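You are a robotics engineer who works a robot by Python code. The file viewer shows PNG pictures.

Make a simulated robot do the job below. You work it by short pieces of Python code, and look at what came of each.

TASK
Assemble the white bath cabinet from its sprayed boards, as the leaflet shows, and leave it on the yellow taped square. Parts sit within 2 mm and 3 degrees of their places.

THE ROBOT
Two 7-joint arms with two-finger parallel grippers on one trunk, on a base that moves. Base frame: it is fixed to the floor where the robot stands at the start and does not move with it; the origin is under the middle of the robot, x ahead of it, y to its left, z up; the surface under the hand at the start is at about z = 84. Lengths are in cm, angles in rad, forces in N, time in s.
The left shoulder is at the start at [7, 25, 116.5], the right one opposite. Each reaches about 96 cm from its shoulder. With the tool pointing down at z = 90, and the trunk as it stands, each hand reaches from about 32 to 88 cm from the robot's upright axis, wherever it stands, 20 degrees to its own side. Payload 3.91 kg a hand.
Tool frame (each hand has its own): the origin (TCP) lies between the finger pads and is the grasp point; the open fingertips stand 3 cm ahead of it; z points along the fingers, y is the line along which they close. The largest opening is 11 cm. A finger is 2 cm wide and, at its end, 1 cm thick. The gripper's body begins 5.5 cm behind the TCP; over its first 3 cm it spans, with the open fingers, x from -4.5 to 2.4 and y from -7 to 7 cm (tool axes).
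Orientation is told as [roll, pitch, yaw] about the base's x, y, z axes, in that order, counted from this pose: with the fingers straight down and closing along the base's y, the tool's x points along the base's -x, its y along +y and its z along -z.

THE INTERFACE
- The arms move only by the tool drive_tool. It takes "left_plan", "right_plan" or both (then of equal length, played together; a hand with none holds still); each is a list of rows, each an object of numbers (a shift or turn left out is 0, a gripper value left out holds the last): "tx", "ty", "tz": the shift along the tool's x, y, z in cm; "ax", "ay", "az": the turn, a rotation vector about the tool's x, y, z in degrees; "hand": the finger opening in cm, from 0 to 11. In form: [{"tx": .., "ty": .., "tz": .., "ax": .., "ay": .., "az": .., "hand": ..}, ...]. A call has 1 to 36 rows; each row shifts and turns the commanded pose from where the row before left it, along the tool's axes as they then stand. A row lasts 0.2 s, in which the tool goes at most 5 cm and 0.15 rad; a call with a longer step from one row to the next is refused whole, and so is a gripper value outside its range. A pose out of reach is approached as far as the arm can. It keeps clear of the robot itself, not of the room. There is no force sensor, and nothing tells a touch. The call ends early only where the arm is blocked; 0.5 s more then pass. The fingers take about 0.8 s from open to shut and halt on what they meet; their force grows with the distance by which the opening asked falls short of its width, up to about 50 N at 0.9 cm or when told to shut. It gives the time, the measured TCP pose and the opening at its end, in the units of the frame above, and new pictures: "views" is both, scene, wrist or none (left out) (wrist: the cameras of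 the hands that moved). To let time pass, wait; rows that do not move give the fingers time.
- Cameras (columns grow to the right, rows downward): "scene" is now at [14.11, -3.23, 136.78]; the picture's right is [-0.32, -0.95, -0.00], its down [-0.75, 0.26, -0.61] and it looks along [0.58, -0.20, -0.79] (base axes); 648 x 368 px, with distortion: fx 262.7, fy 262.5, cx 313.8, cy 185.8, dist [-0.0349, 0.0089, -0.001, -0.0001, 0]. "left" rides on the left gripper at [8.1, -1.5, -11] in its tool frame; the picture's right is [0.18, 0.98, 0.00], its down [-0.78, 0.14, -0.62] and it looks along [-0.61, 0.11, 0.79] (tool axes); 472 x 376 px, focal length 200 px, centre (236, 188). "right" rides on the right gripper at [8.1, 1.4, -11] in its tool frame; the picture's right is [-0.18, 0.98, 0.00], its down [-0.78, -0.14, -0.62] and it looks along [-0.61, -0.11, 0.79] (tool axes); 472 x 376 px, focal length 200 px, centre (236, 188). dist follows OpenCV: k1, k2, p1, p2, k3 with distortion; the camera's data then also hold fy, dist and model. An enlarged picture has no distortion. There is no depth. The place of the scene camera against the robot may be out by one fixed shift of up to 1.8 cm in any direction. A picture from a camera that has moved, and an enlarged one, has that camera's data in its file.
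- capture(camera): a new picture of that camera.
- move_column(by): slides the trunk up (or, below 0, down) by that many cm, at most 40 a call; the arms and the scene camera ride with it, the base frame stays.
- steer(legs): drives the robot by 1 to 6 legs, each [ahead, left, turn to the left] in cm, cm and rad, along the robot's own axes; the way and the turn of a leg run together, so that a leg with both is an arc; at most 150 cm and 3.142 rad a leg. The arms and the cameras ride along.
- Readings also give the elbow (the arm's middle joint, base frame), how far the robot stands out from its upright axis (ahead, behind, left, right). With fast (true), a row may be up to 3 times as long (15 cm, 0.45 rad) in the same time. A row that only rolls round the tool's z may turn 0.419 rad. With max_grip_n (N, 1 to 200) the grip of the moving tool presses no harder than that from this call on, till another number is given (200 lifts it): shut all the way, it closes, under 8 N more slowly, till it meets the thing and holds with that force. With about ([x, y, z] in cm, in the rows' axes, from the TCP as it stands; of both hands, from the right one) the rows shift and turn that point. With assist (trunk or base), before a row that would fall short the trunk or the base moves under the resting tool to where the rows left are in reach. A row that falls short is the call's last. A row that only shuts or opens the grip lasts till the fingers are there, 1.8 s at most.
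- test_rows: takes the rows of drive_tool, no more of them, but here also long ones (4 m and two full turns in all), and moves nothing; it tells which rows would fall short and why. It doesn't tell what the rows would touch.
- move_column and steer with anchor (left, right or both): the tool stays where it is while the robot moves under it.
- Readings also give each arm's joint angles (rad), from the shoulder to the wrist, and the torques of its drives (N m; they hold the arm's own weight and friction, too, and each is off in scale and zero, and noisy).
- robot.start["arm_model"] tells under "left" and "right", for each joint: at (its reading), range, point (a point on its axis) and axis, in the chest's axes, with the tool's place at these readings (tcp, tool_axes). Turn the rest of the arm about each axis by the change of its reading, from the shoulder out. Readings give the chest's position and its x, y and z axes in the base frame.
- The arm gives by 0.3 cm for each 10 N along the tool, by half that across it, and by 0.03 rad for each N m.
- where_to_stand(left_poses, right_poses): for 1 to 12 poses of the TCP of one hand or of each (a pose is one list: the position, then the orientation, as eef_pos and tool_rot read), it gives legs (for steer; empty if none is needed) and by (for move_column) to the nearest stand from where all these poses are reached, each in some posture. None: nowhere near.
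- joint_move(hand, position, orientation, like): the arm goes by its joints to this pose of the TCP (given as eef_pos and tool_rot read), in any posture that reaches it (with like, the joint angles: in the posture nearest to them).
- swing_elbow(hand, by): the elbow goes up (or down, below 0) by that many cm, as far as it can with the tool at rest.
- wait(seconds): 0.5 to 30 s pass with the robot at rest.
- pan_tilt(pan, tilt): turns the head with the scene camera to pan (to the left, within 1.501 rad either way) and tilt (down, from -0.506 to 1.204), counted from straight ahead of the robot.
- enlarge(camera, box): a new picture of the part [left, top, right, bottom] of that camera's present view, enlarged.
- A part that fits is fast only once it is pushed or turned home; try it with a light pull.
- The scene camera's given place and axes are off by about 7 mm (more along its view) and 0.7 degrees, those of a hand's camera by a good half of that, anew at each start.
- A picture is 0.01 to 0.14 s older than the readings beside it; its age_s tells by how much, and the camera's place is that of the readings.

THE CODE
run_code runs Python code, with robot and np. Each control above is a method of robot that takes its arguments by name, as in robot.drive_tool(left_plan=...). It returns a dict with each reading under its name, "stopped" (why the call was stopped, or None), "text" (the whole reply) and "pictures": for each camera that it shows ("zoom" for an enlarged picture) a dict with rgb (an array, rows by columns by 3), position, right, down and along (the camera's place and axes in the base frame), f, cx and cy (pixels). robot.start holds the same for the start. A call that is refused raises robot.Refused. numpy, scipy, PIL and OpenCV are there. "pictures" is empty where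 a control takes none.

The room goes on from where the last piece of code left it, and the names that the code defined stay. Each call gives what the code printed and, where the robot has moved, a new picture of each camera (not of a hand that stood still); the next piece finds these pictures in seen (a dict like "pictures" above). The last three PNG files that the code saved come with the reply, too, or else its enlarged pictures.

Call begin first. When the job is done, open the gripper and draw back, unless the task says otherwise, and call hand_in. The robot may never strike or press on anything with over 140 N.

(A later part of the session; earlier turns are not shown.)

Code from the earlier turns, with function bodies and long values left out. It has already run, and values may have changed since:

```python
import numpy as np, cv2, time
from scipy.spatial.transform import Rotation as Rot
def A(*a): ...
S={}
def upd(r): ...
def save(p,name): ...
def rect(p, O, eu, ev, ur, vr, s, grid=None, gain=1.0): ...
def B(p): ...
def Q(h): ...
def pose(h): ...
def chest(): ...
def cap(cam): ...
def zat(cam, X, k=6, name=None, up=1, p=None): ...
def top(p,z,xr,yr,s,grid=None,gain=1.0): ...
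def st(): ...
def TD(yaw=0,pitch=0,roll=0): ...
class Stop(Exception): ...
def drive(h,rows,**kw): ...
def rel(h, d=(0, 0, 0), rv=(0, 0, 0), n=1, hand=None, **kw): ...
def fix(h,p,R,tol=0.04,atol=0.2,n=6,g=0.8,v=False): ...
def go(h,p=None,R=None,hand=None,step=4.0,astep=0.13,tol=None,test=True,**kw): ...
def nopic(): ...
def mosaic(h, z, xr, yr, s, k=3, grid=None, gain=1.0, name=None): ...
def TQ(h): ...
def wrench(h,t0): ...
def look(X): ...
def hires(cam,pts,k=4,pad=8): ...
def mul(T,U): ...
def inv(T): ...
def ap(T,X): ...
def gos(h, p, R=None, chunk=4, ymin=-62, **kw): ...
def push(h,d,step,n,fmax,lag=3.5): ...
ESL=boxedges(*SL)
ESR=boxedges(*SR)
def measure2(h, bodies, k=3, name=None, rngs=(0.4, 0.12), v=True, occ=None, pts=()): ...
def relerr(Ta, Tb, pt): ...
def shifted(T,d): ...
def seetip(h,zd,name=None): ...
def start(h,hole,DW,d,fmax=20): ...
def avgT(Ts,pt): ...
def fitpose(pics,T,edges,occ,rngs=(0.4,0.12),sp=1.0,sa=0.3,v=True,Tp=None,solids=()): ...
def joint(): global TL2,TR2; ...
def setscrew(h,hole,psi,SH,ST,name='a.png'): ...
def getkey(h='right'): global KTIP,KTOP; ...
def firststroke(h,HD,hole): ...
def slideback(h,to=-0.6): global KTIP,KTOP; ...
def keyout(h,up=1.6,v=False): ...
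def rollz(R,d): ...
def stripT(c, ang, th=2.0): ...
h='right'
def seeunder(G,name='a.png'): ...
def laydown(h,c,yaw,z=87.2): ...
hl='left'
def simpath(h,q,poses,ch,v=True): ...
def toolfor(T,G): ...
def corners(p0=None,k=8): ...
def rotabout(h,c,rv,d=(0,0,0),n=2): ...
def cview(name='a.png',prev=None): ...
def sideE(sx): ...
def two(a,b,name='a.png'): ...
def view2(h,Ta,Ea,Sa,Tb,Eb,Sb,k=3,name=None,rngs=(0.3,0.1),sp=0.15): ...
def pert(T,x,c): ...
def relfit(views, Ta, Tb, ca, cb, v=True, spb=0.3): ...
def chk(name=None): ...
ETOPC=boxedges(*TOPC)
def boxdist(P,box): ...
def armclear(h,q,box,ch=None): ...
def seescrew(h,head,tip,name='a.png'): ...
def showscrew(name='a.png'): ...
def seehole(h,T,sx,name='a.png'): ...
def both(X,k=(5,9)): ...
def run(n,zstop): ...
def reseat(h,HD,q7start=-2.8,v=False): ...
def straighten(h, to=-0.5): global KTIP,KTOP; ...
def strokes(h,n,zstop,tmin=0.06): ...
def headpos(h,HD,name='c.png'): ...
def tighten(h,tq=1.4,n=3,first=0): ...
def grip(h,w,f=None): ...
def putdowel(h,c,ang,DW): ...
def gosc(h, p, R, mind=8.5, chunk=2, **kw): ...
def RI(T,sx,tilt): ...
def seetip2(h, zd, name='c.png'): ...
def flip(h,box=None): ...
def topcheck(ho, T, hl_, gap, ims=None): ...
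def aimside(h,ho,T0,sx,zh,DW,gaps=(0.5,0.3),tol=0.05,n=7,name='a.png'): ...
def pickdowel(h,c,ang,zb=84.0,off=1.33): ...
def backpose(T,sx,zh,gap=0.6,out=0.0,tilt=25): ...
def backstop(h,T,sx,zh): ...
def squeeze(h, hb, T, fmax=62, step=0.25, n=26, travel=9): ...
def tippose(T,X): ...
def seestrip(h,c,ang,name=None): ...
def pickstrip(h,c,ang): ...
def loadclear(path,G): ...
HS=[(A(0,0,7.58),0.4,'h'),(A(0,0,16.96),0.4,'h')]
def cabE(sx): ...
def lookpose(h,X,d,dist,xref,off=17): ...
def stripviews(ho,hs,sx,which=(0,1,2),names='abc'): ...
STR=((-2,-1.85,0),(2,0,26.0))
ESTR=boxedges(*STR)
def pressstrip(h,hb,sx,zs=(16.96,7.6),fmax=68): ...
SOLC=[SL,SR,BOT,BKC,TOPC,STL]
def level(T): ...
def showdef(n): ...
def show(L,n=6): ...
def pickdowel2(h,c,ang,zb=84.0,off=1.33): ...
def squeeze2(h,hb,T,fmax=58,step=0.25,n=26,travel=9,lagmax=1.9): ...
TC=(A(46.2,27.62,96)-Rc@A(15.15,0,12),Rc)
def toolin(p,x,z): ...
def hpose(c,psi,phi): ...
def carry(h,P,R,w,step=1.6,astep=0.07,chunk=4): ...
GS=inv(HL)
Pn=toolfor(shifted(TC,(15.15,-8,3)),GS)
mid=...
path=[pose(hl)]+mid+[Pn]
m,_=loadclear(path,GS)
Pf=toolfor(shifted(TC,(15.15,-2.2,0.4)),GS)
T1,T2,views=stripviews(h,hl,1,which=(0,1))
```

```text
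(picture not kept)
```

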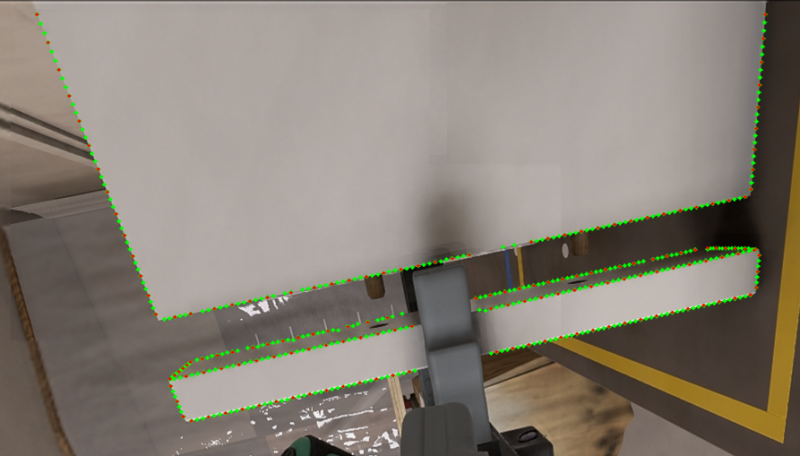

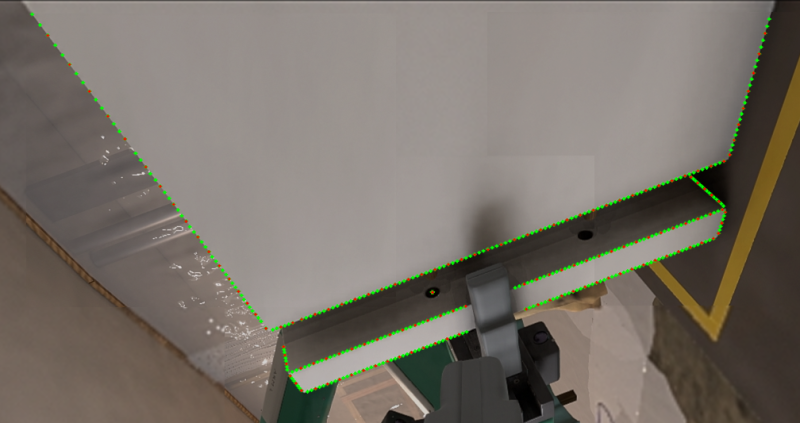

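```python
nopic()
def correct(hs,T1,T2,want,g=1.0):
    Tw=shifted(T1,want); Tt=cap(hs)['tool']; G=mul(inv(Tt),T2); Pw=toolfor(Tw,G)
    d=Pw[0]-Tt[0]; rv=np.degrees(Rot.from_matrix(Pw[1]@Tt[1].T).as_rotvec()); print('move',d.round(2),rv.round(2))
    p,R=pose(hs); tgt=(p+g*d,Rot.from_rotvec(np.radians(rv*g)).as_matrix()@R); rel(hs,g*d,g*rv,n=3); print([x.round(2) for x in fix(hs,*tgt,tol=0.05,atol=0.2,n=4)])
correct(hl,T1,T2,(15.15,-1.5,0.07))
T1,T2,views=stripviews(h,hl,1,which=(1,0,2))
```

```text
move [ 0.66 -0.17 -0.12] [0.4  0.32 0.36]
[array([ 0.01, -0.04,  0.05]), array([ 0.09, -0.02, -0.02])]
1 (array([ 0.33 , -1.243,  0.434]), array([ 0.07,  0.27, -0.09]))
0 (array([-0.39 , -1.497,  0.211]), array([-0.08,  0.86, -0.79]))
2 (array([ 0.138, -1.464, -0.121]), array([ 0.27,  0.29, -0.01]))
sd [0.009 0.005 0.016 0.03  0.051 0.114] bad: 0a+X+Z:0.016 0a+X-Y:0.028 0b+Y+Z:0.270 1a+X+Z:0.027 1b+Y-Z:0.229 1b+Y+Z:0.017 1b+X+Z:0.050 1b+X+Y:0.025 2b+Y+Z:0.031 2b-X+Z:0.049 2b+X+Z:0.047
(array([ 0.135, -1.439,  0.156]), array([0.05, 0.44, 0.3 ]))
at 4308 s; pictures: scene, right, left, b.png, a.png, c.png
```

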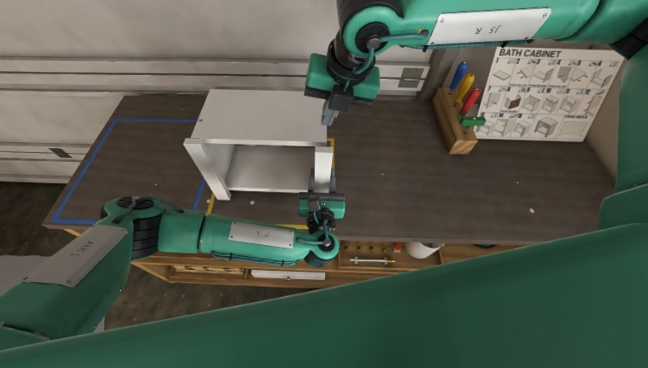

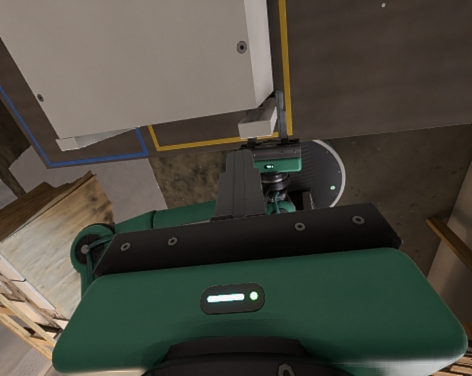

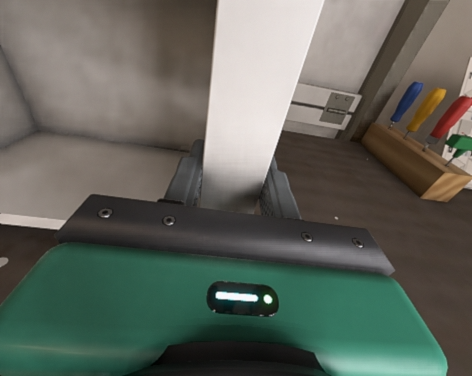

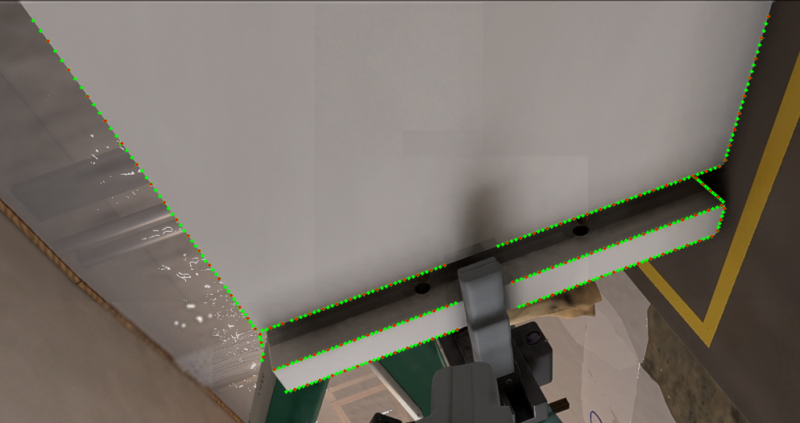

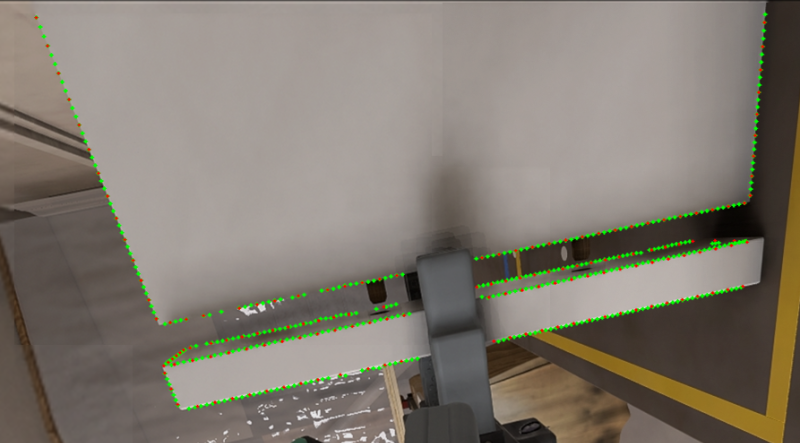

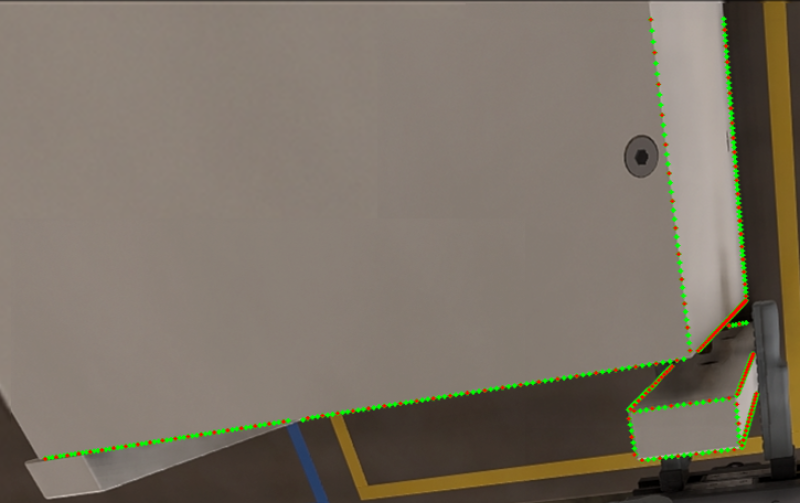

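```python
nopic()
print(relerr(TC,T1,(15.15,0,12)))
TC=T1; T2b=shifted(T2,(0,0,-0.08)); GS=mul(inv(cap(hl)['tool']),T2b); print(GS[0].round(2))
T1,T2,views=stripviews(h,hl,1,which=(2,1,0))
```

```text
(array([ 0.03 , -0.017, -0.075]), array([-0.06,  0.13, -0.22]))
[-14.33   0.02   1.09]
2 (array([ 0.17 , -1.493, -0.137]), array([ 0.26,  0.27, -0.08]))
1 (array([ 0.082, -1.539,  0.153]), array([ 0.4 , -0.09,  0.43]))
0 (array([ 0.111, -1.453,  0.104]), array([ 0.07,  0.28, -0.3 ]))
sd [0.007 0.004 0.007 0.027 0.043 0.099] bad: 0b+Y-Z:0.041 0b+Y+Z:0.046 0b-X+Z:0.060 0b+X+Z:0.038
(array([ 0.172, -1.464,  0.106]), array([0.07, 0.41, 0.25]))
at 4318 s; pictures: scene, right, c.png, b.png, a.png
```

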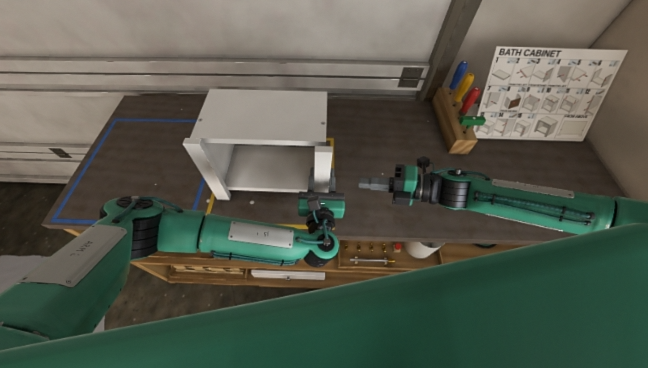

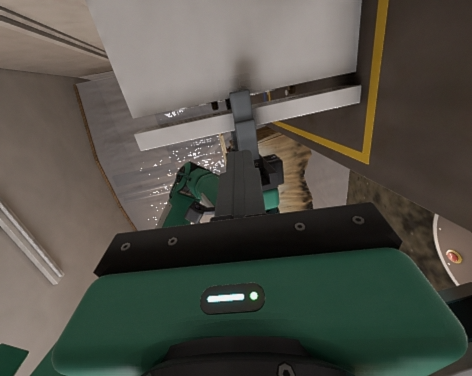

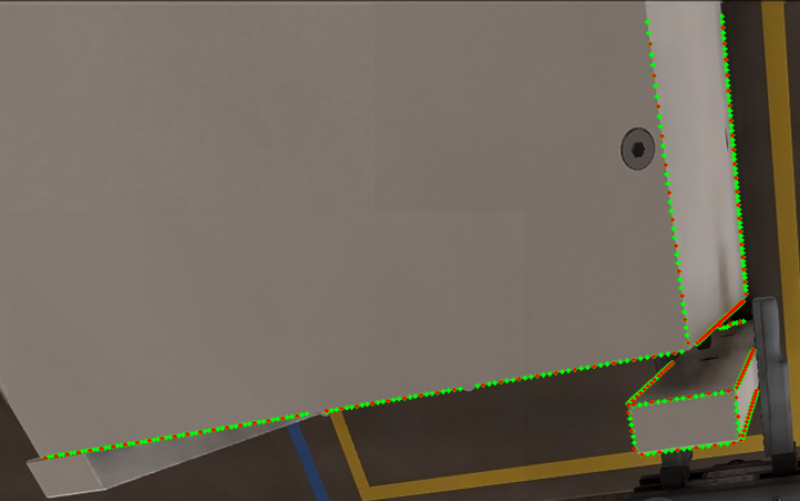

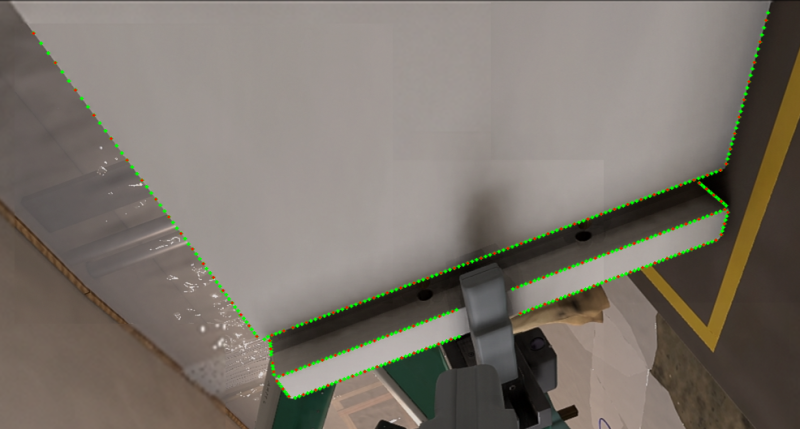

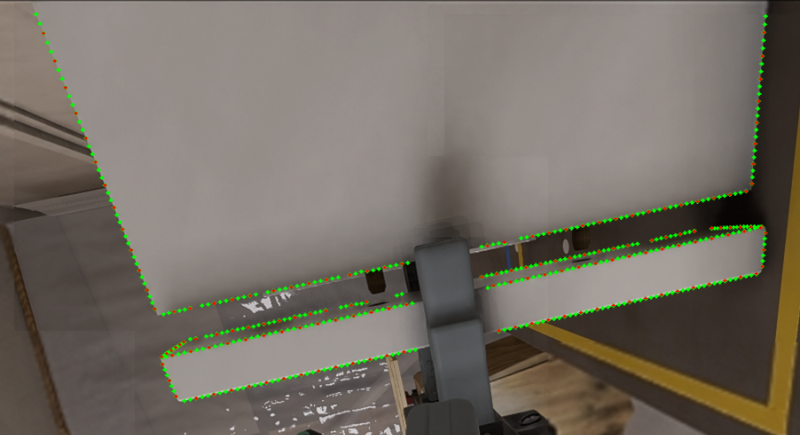

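```python
nopic()
TC=T1; GS=mul(inv(cap(hl)['tool']),T2)
correct(hl,T1,T2,(15.15,-1.3,0.04),g=0.85)
T1,T2,views=stripviews(h,hl,1,which=(0,1,2))
```

```text
move [ 0.17  0.19 -0.06] [-0.41  0.07 -0.25]
[array([ 0.08, -0.01,  0.02]), array([ 0.01,  0.06, -0.13])]
0 (array([-0.051, -1.313, -0.007]), array([ 0.02, -0.03, -0.58]))
1 (array([-0.138, -1.33 ,  0.035]), array([ 0.25, -0.63,  0.18]))
2 (array([ 0.089, -1.122, -0.454]), array([ 1.29, -0.68, -0.26]))
sd [0.007 0.004 0.007 0.026 0.044 0.102] bad: 0b+X-Y:0.019 1a+X-Y:0.024 1a+X-Y:0.074 1b+X+Y:0.026 2b+Y+Z:0.039 2b-X+Z:0.074 2b+X+Z:0.033
(array([-0.038, -1.308, -0.016]), array([ 0.02,  0.08, -0.15]))
at 4330 s; pictures: scene, right, left, a.png, b.png, c.png
```

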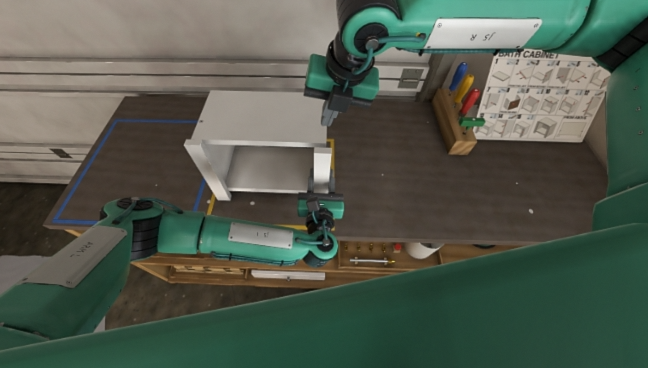

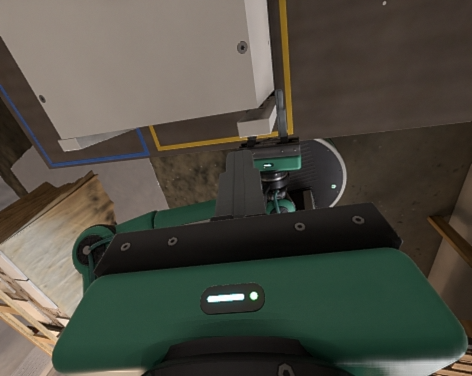

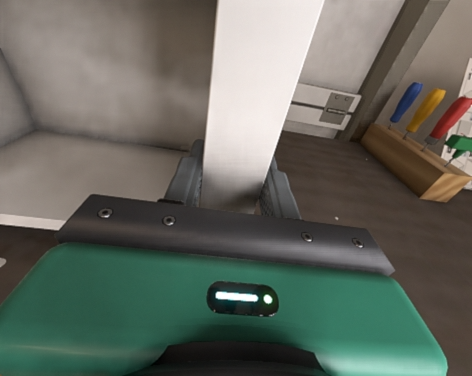

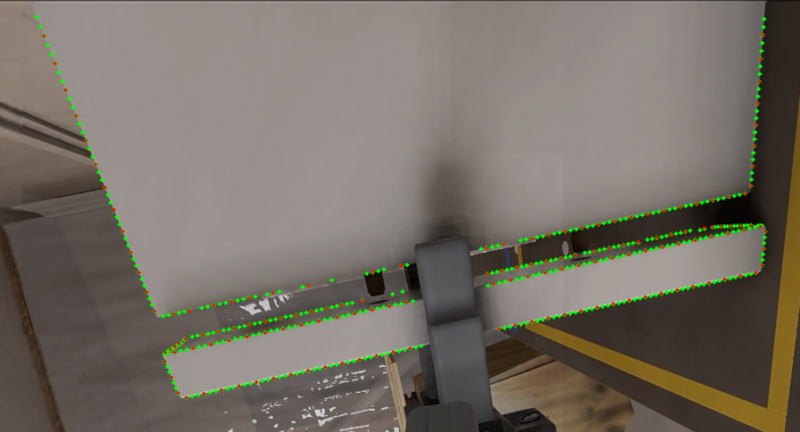

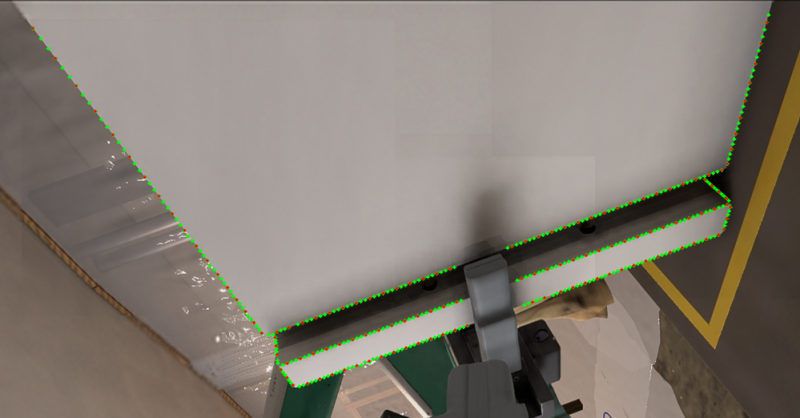

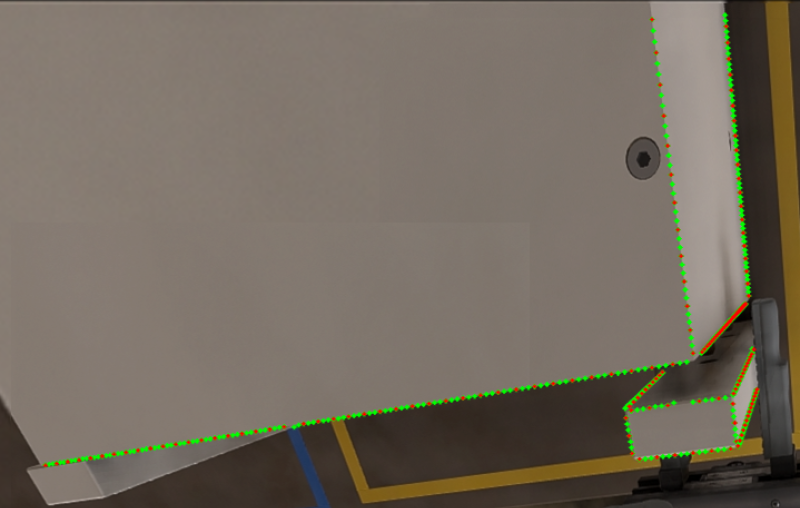

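```python
nopic()
TC=T1; GS=mul(inv(cap(hl)['tool']),T2)
gos(h,ap(TC,(30,0,36)),TD(180)); X=ap(TC,(15.15,-1.0,13)); P_,R_=lookpose(h,X,TC[1]@A(-1,-0.05,-0.2),26,TC[1][:,1]); gos(h,P_,R_)
log=push(hl,TC[1][:,1],0.15,7,4.5,lag=0.5)
v=view2(h,TC,cabE(1),SOLC,mul(cap(hl)['tool'],GS),ESTR+HS,[STR],name='a.png',sp=0.15,rngs=(0.3,0.1)); print(relerr(shifted(v[2],(15.15,0,0)),v[3],(0,0,12.3)), relerr(TC,v[2],(15.15,0,12)))
save(np.hstack([zat(h,ap(TC,(15.15,-0.5,zz)),6)['rgb'] for zz in(16.96,7.6)]),'b.png')
```

```text
push 0.16/0 0.36/-2 0.34/-2 0.59/-1 0.59/2 0.63/4 0.75/5
(array([-0.087, -0.674, -0.016]), array([-0.23,  0.11, -0.58])) (array([ 0.158, -0.006, -0.094]), array([-0.03, -0.05,  0.44]))
at 4339 s; pictures: scene, right, left, n.png, a.png, b.png
```

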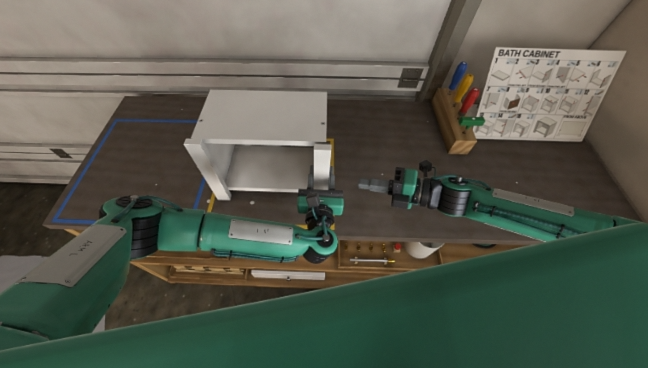

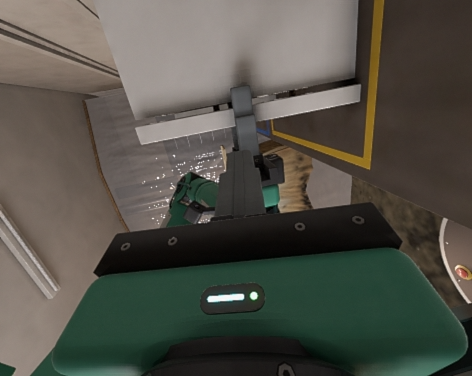

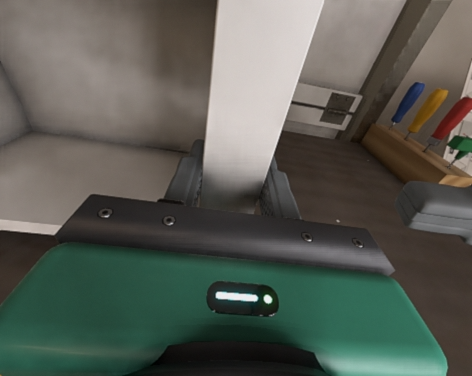

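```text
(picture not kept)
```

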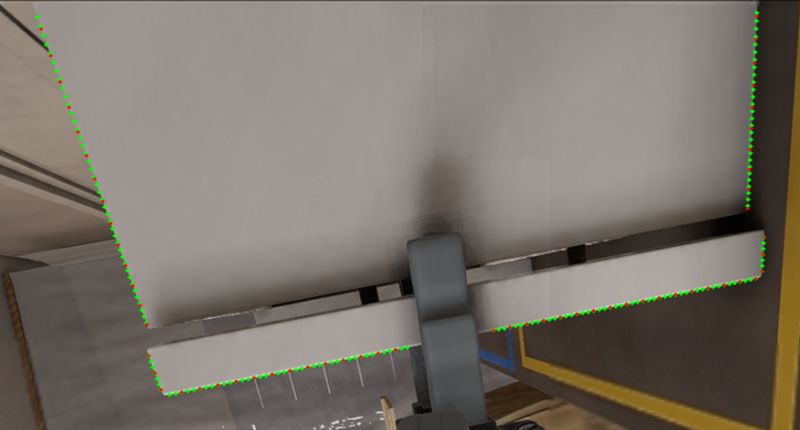

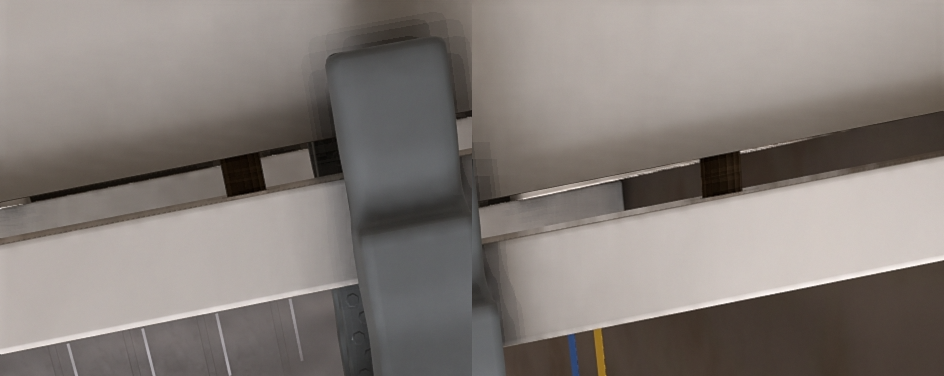

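```python
nopic()
zh=13.0
gos(h,A(58,12,108),RI(TC,1,32)); gos(h,*backpose(TC,1,zh,1.8,6)); go(h,*backpose(TC,1,zh,1.6),step=2); backstop(h,TC,1,zh)
log=squeeze2(hl,h,TC,fmax=55,travel=1.2,step=0.25); st()
```

```text
push 0.04/-0 0.18/3
backstop at Y 18.15
squeeze 0.07/0.00/4/-1(-0.0,0.0) 0.24/0.05/9/-4(0.0,-0.0) 0.29/0.11/11/-11(0.0,-0.0) 0.39/0.10/15/-19(0.0,-0.0) 0.45/0.08/19/-32(0.0,0.2) 0.67/0.05/26/-39(0.1,0.2) 0.72/-0.20/30/-46(0.1,0.4) 0.41/-0.19/33/-48(0.1,0.4) 0.44/-0.19/37/-48(0.1,0.4) 0.67/0.06/41/-54(0.2,0.4) 0.87/0.16/47/-64(0.3,0.4)
left [45.58 27.34 98.2 ] rpy [-19.1  89.5 160.3] open 3.96 q [ 0.93  0.13 -1.93  1.64 -0.72 -1.52 -1.25] elb [ 23.  62. 111.]
right [65.55 25.74 97.82] rpy [-6.510e+01  1.000e-01  1.791e+02] open 0.0 q [ 0.92  0.62 -1.18  1.1  -0.82  0.86  0.04] elb [ 35. -12. 116.]
base [-7.9 26.1 12.5] chestz 135.76 t 4353.3
at 4353 s; pictures: scene, right, left, n.png
```

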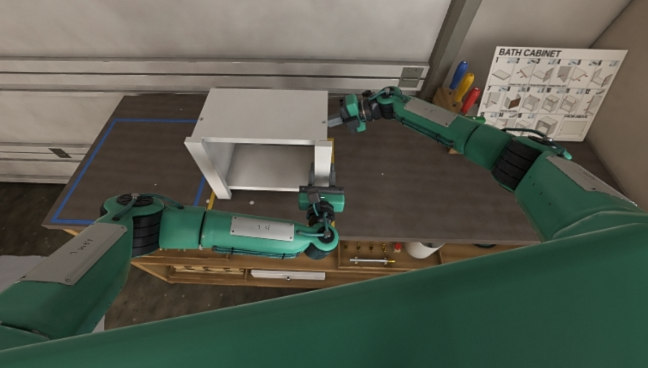

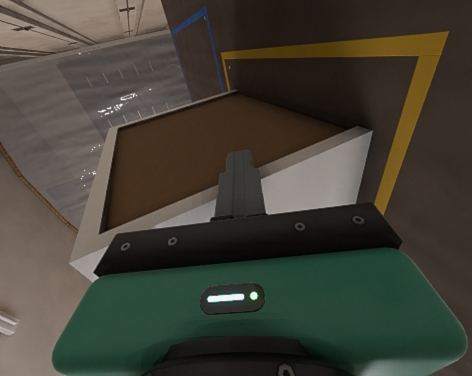

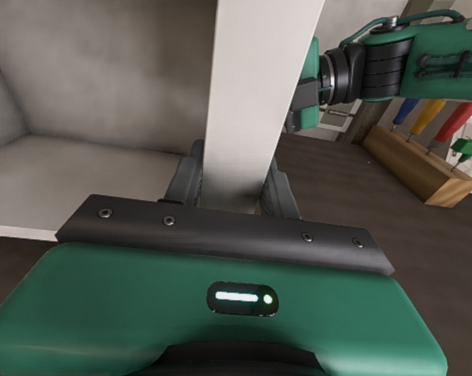

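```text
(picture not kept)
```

```python
nopic()
drive(hl,[dict(hand=4.6),dict(),dict()]); drive(hl,[dict(hand=6.5),dict()]); rel(hl,-TC[1][:,1]*4,n=4); rel(hl,-TC[1][:,1]*5,n=3)
rel(h,TC[1][:,1]*1.5,n=3); go(h,*backpose(TC,1,13,2.0,6),step=2); gos(h,A(58,12,108),RI(TC,1,32))
def jointview(name='b.png'):
    X=ap(TC,(15.15,-0.2,13)); P_,R_=lookpose(h,X,TC[1]@A(-1,-0.02,-0.2),26,TC[1][:,1]); gos(h,P_,R_)
    E=[e for e in cabE(1) if e[4]!='+X-Y']
    v=view2(h,TC,E,SOLC,shifted(TC,(15.15,-0.05,0)),[e for e in ESTR if e[4] in('+X-Y','+X-Z','+X+Z')],[STR],name='a.png',sp=0.4,rngs=(0.6,0.25,0.1))
    save(np.hstack([zat(h,ap(TC,(16.5,-0.3,zz)),6)['rgb'] for zz in(24,13,2)]),name); return v
v=jointview()
```

```text
at 4364 s; pictures: scene, right, left, n.png, a.png, b.png
```

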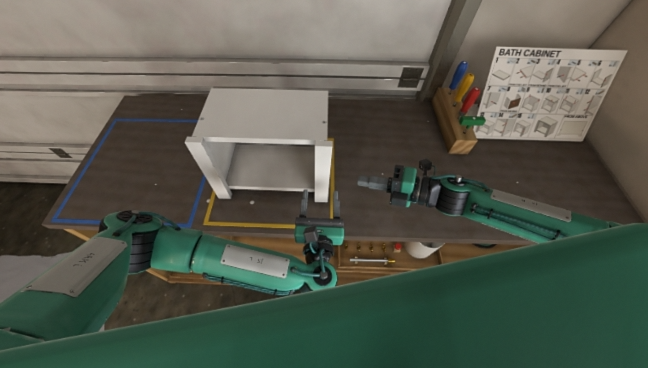

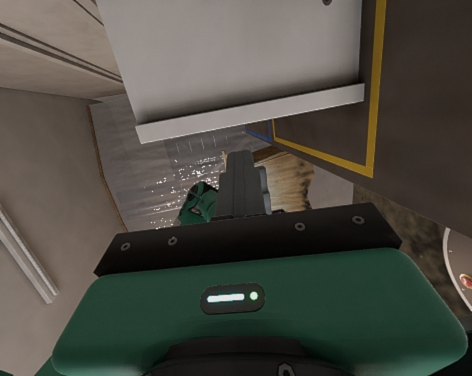

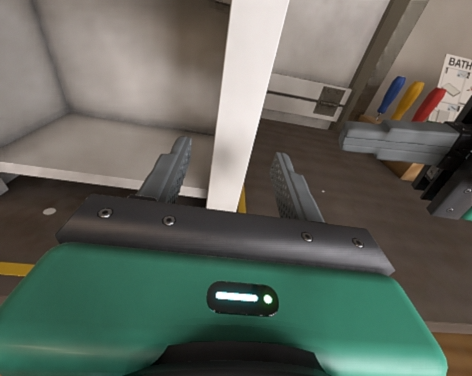

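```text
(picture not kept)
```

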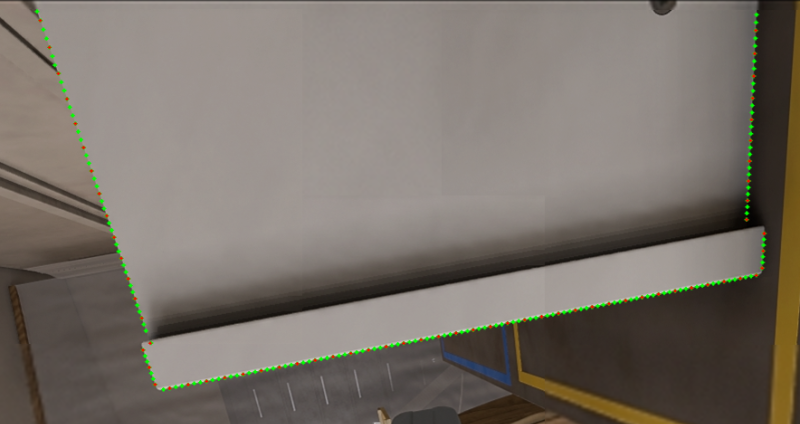

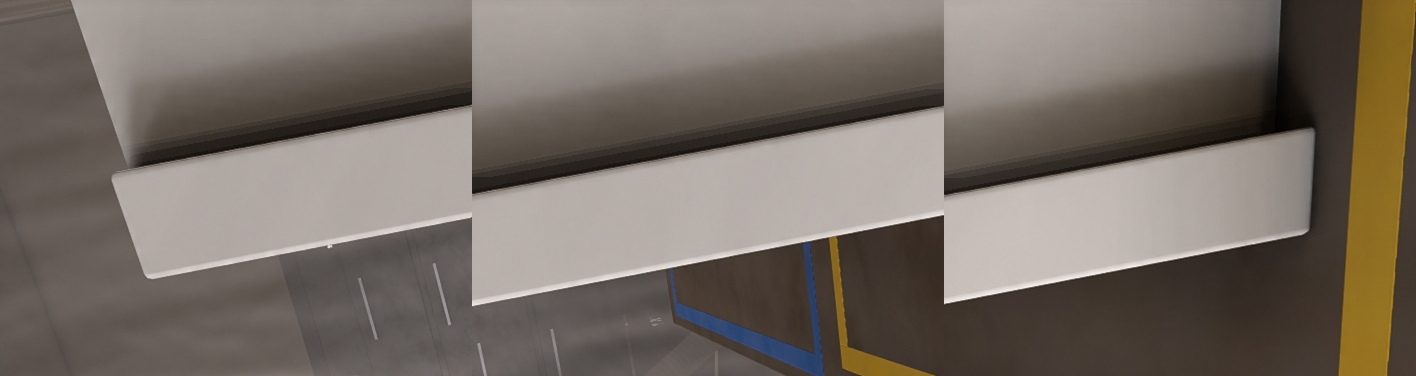

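```python
nopic()
def topview(ho,sx,name='c.png'):
    gos(ho,ap(TC,(sx*30,0,36)),TD(180)); P,R=lookpose(ho,ap(TC,(sx*13,0,26)),TC[1]@A(-sx*0.25,-0.02,-1),25,TC[1][:,1]); gos(ho,P,R)
    E=[e for e in ETOPC if e[4] in('+X+Z','-X+Z','-Y+Z','+Y+Z')]+[e for e in(ESR if sx>0 else ESL) if e[4] in(('+X-Z',) if sx>0 else('-X-Z',))]
    (T,),p=measure2(ho,[(TC,E,SOLC+[((13.15,-1.95,0),(17.15,0.05,26)),((-17.15,-1.95,0),(-13.15,0.05,26))],0.5,1.0)],rngs=(0.8,0.3,0.12),name='a.png')
    z=zat(ho,ap(T,(sx*15,-0.5,26)),6); im=rect(z,ap(T,(sx*15.15,0,26)),T[1][:,0],-T[1][:,1],(-4,4),(-3,3),80)
    for x,y in((-2,0),(2,0),(-2,1.85),(2,1.85),(0.8*sx,0)): cv2.drawMarker(im,(int(320+80*x),int(240+80*y)),(255,0,0),cv2.MARKER_CROSS,10,1)
    save(im,name); return T
T=topview(h,1); T=level(T); print(T[0].round(2),np.degrees(np.arctan2(T[1][1,1],T[1][0,1])))
```

```text
fit shift [ 0.4  -0.31 -0.11] turn [ 0.12 -0.1   0.26] -Y+Z:127/0.007 -X+Z:71/0.001 +X+Z:33/0.002 +X-Z:67/0.004
[46.8  42.39 84.  ] -0.4952714846934799
at 4372 s; pictures: scene, right, left, n.png, a.png, c.png
```

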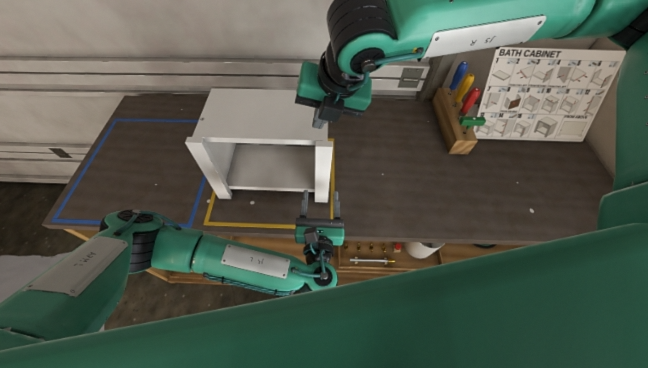

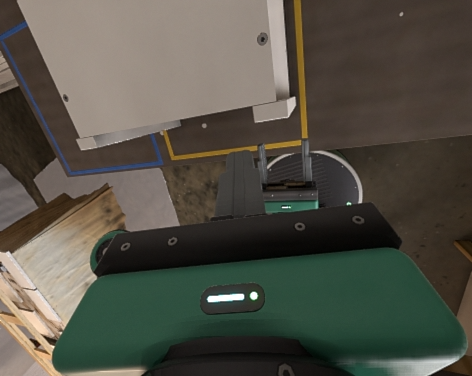

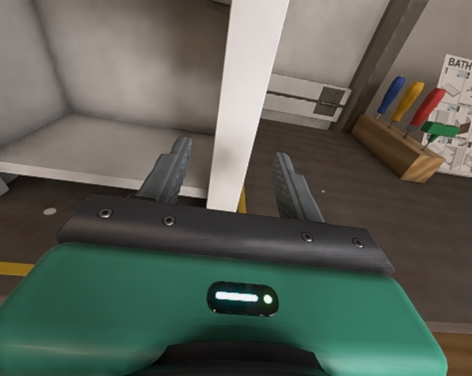

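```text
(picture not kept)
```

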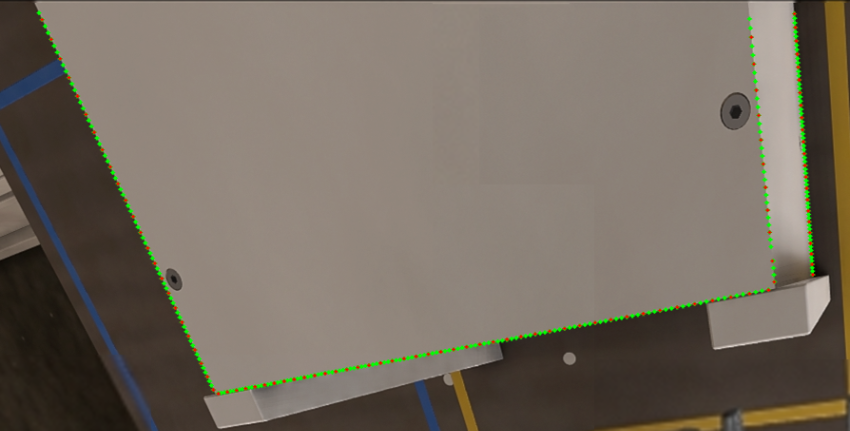

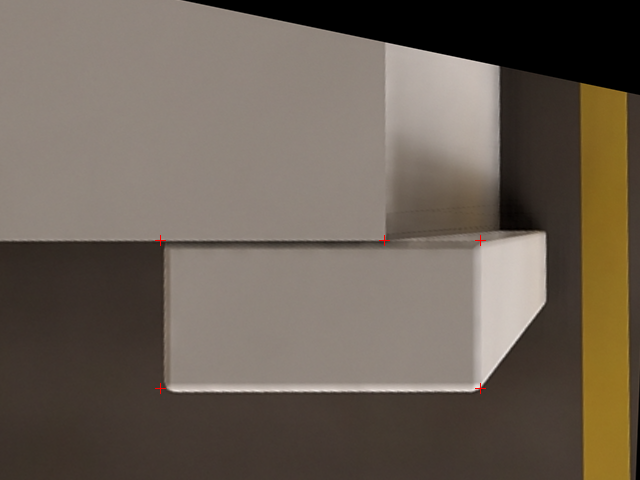

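```python
nopic()
TC=T; grip(hl,0)
gos(h,ap(TC,(30,4,34)),TD(180)); gos(h,A(58,12,110),RI(TC,1,32)); gos(h,*backpose(TC,1,16.96,1.8,6))
for zh in (16.96,7.6):
    go(h,*backpose(TC,1,zh,1.5),step=2); backstop(h,TC,1,zh)
    go(hl,*tippose(TC,(15.15,-4.5,zh)),step=2); go(hl,*tippose(TC,(15.15,-2.4,zh)),step=1)
    log=squeeze2(hl,h,TC,fmax=60,travel=1.2,step=0.25,lagmax=1.95); print(ap(inv(TC),ap(pose(hl),(0,0,3))).round(2),ap(inv(TC),ap(pose(h),(-1,0,1.8))).round(2))
    rel(hl,-TC[1][:,1]*2.5,n=2); rel(h,TC[1][:,1]*1.2,n=2)
go(hl,*tippose(TC,(15.15,-9,14)),step=2); go(h,*backpose(TC,1,10,2.0,6),step=2); gos(h,A(58,12,108),RI(TC,1,32))
T=topview(h,1); T=level(T); print(T[0].round(2),np.degrees(np.arctan2(T[1][1,1],T[1][0,1])))
```

```text
push 0.14/-0 0.36/0 0.46/0 0.60/-0 0.60/5
backstop at Y 17.93
squeeze 0.17/0.00/0/-0(-0.1,0.0) 0.24/0.00/2/-1(-0.0,0.0) 0.25/0.00/10/-3(-0.0,0.0) 0.28/0.01/13/-13(0.0,0.0) 0.29/0.02/19/-21(0.0,0.0) 0.29/0.01/22/-27(0.0,0.0) 0.43/-0.06/29/-35(0.1,0.1) 0.43/-0.06/32/-40(0.1,0.1) 0.47/-0.03/38/-46(0.2,0.1) 0.56/0.06/43/-55(0.2,0.2) 0.61/0.22/46/-67(0.2,0.5)
[15.21 -1.85 16.96] [15.35 18.07 17.09]
push 0.21/-0 0.26/0 0.34/2 0.35/6
backstop at Y 18.12
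squeeze 0.12/0.00/-0/-0(0.1,0.0) 0.40/0.00/2/-0(-0.0,0.0) 0.41/0.00/6/-6(-0.0,0.0) 0.42/0.00/14/-10(-0.0,0.0) 0.45/0.03/14/-19(0.0,0.0) 0.54/-0.07/20/-27(0.1,0.0) 0.56/-0.06/29/-33(0.1,0.0) 0.59/0.23/32/-39(0.1,0.2) 0.54/-0.09/36/-53(0.2,0.3) 0.55/-0.09/43/-56(0.2,0.4)
[15.3  -1.93  7.68] [15.38 18.12  7.7 ]
fit shift [ 0.1  -0.29  0.03] turn [ 0.25 -0.1  -0.42] -Y+Z:127/0.006 -X+Z:72/0.001 +X+Z:35/0.002 +X-Z:68/0.004
[46.9  42.11 84.  ] -0.9125522195246114
at 4422 s; pictures: scene, right, left, n.png, a.png, c.png
```

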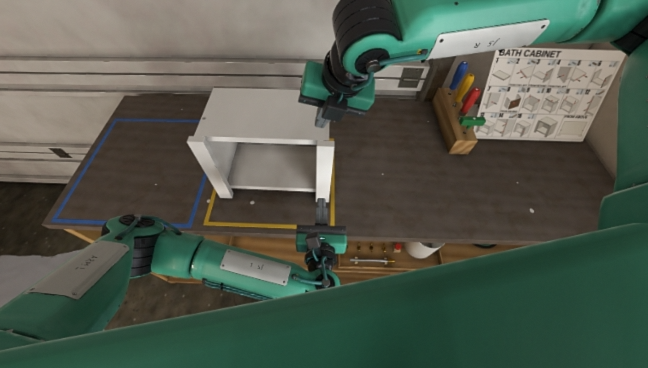

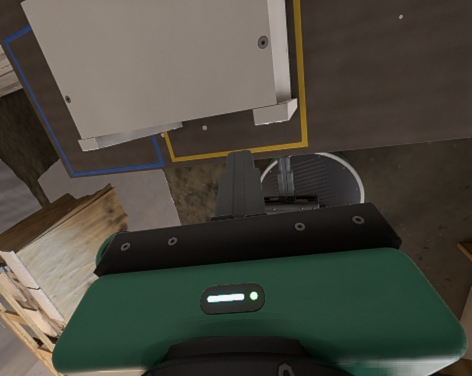

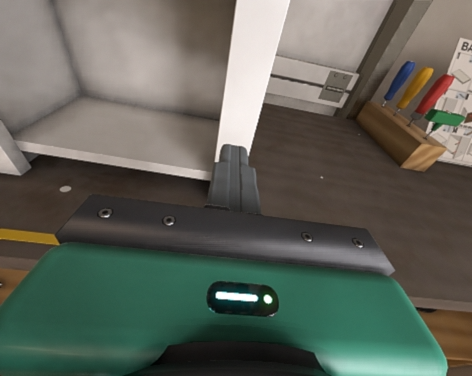

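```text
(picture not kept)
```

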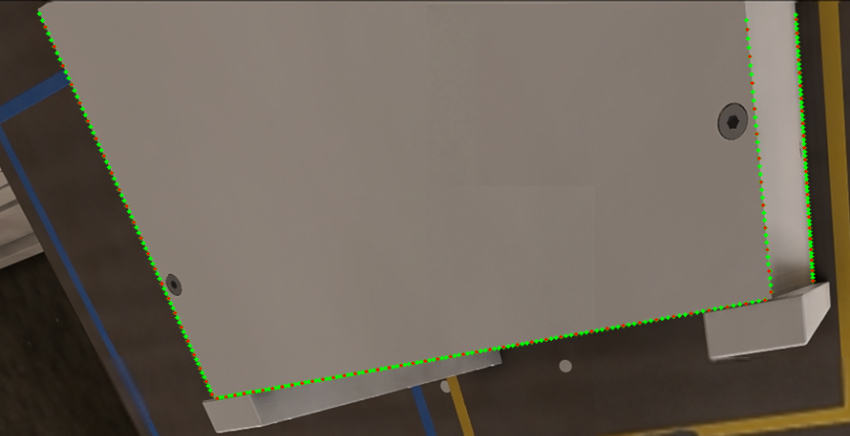

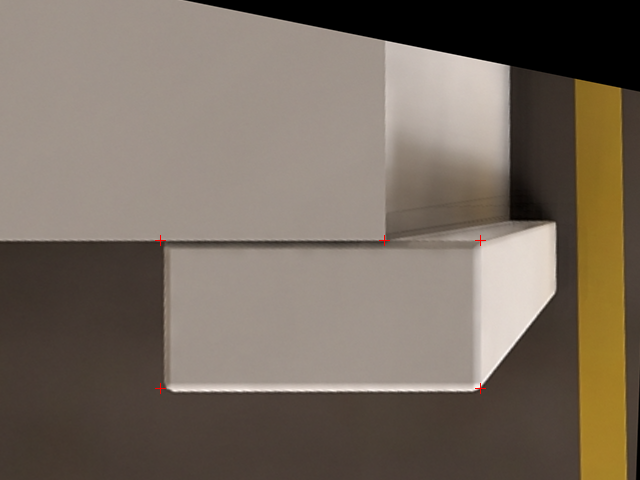

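```python
nopic()
TC=T
gos(hl,A(33,42,104),TD(-178,65)); gos(hl,A(34,57,112),TD(-150,25)); gos(hl,A(36,66,126),TD(-85))
gos(h,A(34,24,122),TD(180)); 
im=mosaic(h,84,(32,56),(16,48),26,k=2,grid=2,name='a.png')
p=cap('scene'); z=zat('scene',A(50,42,84),2.6,p=p); save(top(z,84,(30,76),(14,70),15,grid=4),'b.png'); st()
```

```text
left [ 36.01  65.95 125.92] rpy [ -0.1   0.3 -85.3] open 0.02 q [ 1.48  1.   -1.21  1.99  1.64 -1.86 -0.72] elb [  9.  89. 135.]
right [ 33.76  23.9  122.06] rpy [ 2.000e-01 -1.000e-01 -1.796e+02] open 0.0 q [ 1.84  0.67 -1.69  2.28 -1.38  1.48  1.8 ] elb [ 40. -12. 144.]
base [-7.9 26.1 12.5] chestz 135.95 t 4432.6
at 4433 s; pictures: scene, right, left, n.png, a.png, b.png
```

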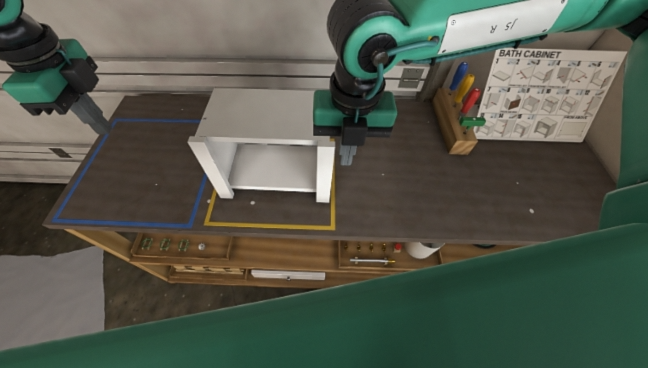

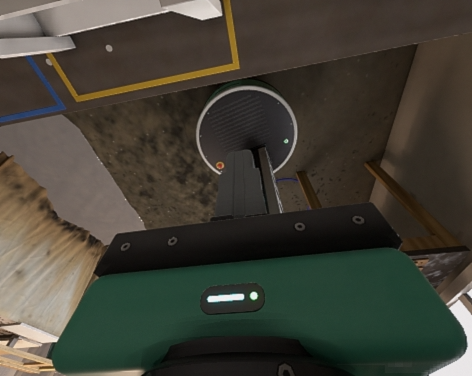

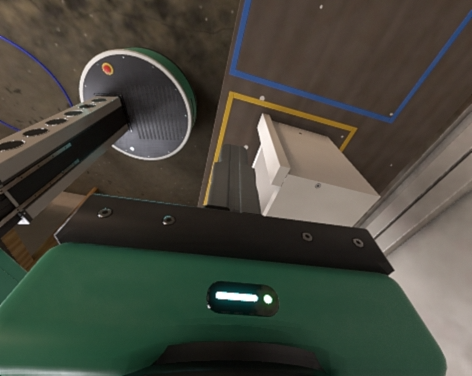

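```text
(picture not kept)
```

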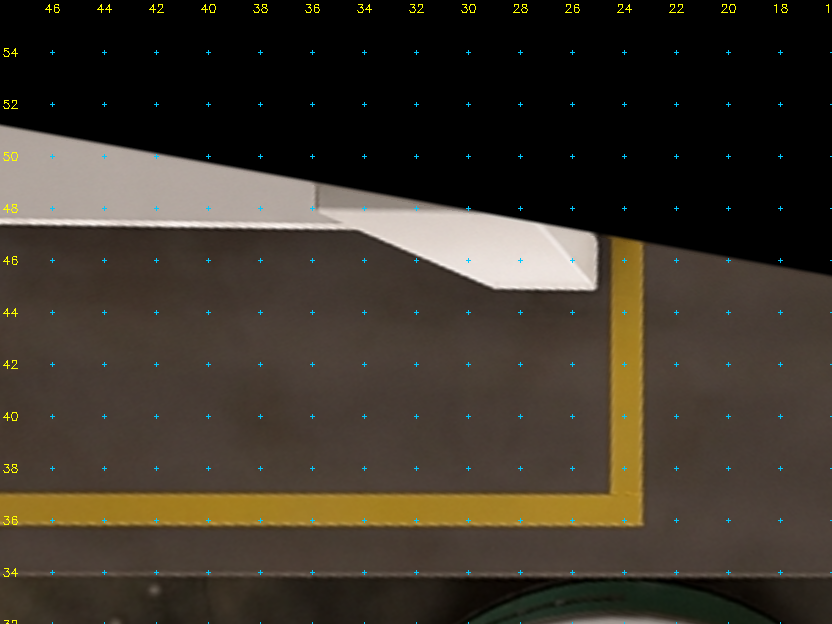

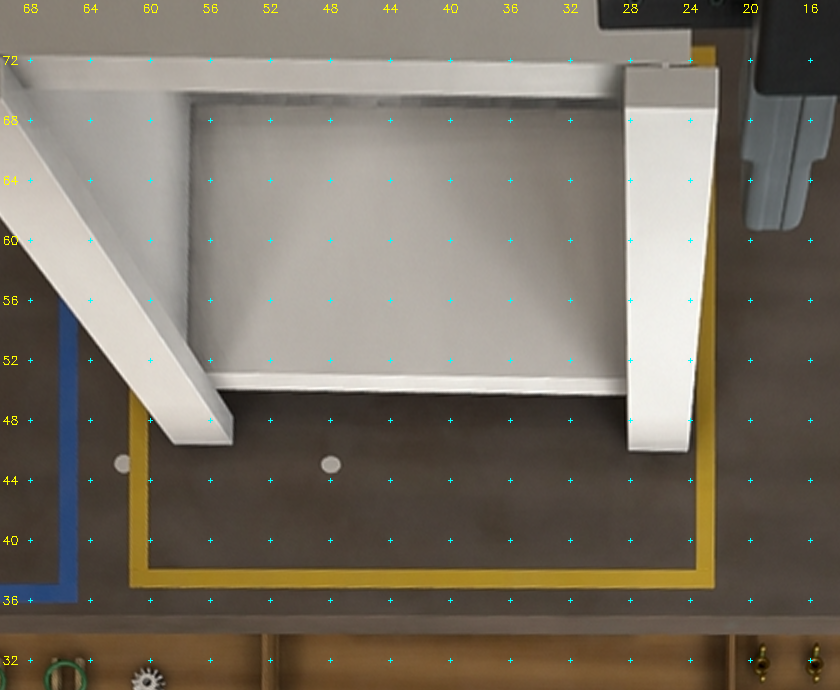

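```python
nopic()
Rn=RI(TC,1,25); tipn=lambda gap: ap(TC,(15.95+gap,9.5,8.5))-Rn@A(0,0,3)
gos(h,A(44,10,116),TD(180)); gos(h,tipn(8)+A(0,0,5),Rn); go(h,tipn(1.5),Rn,step=2); fix(h,tipn(0.9),Rn,tol=0.1,atol=0.5,n=2)
d=-TC[1][:,0]; t0=TQ(h); p0=pose(h)[0]; out=[]
for i in range(12):
    rel(h,d*0.15); X=ap(inv(TC),ap(pose(h),(0,0,3)))[0]; F=wrench(h,t0)@d; out.append('%.2f/%.0f'%(X,F))
    if X<15.95+0.25-0.6 or F>18: break
print(out); rel(h,-d*3,n=3); go(h,tipn(8)+A(0,0,5),Rn)
z=zat('scene',A(50,42,84),2.6); save(top(z,84,(30,60),(14,70),15,grid=4),'b.png')
```

```text
['16.67/-0', '16.45/-0', '16.35/1', '16.33/3', '16.32/5', '16.31/7', '16.22/8', '15.91/5', '15.84/5', '15.84/6', '15.64/8', '15.46/6']
at 4450 s; pictures: scene, right, n.png, b.png
```

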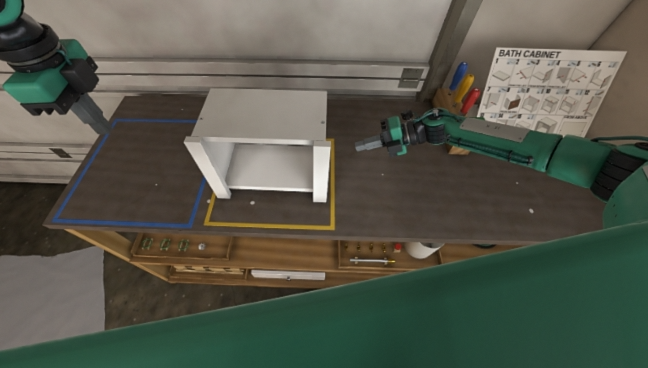

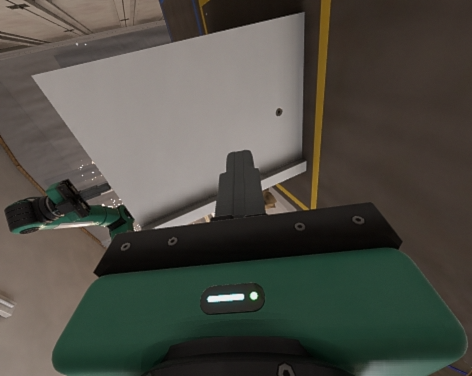

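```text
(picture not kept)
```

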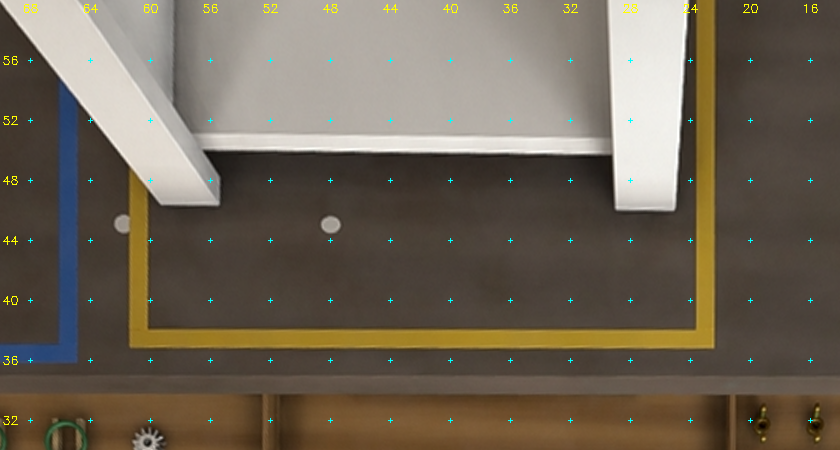

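```python
nopic()
TC=shifted(TC,(-0.87,0,0))
save(np.hstack([zat(h,ap(TC,(15.95,9,3.8)),6)['rgb'],zat(h,ap(TC,(15.95,9,24.4)),3)['rgb']]),'a.png')
gos(h,A(60,12,108),RI(TC,1,30)); gos(h,*backpose(TC,1,13,6.0,7))
p=hires(h,[ap(TC,x) for x in((-15.95,18,0),(-15.95,18,26),(15.95,18,0),(15.95,18,26))],2)
im=rect(p,ap(TC,(0,17.6,0)),-TC[1][:,0],-TC[1][:,2],(-18,18),(-28,2),24,None,1.5); save(im,'b.png')
save(np.hstack([np.clip(zat(h,ap(TC,x),4)['rgb']*1.5,0,255).astype(np.uint8) for x in((14,17.5,24),(14,17.5,1.5))]),'c.png')
```

```text
at 4452 s; pictures: scene, right, a.png, b.png, c.png
```

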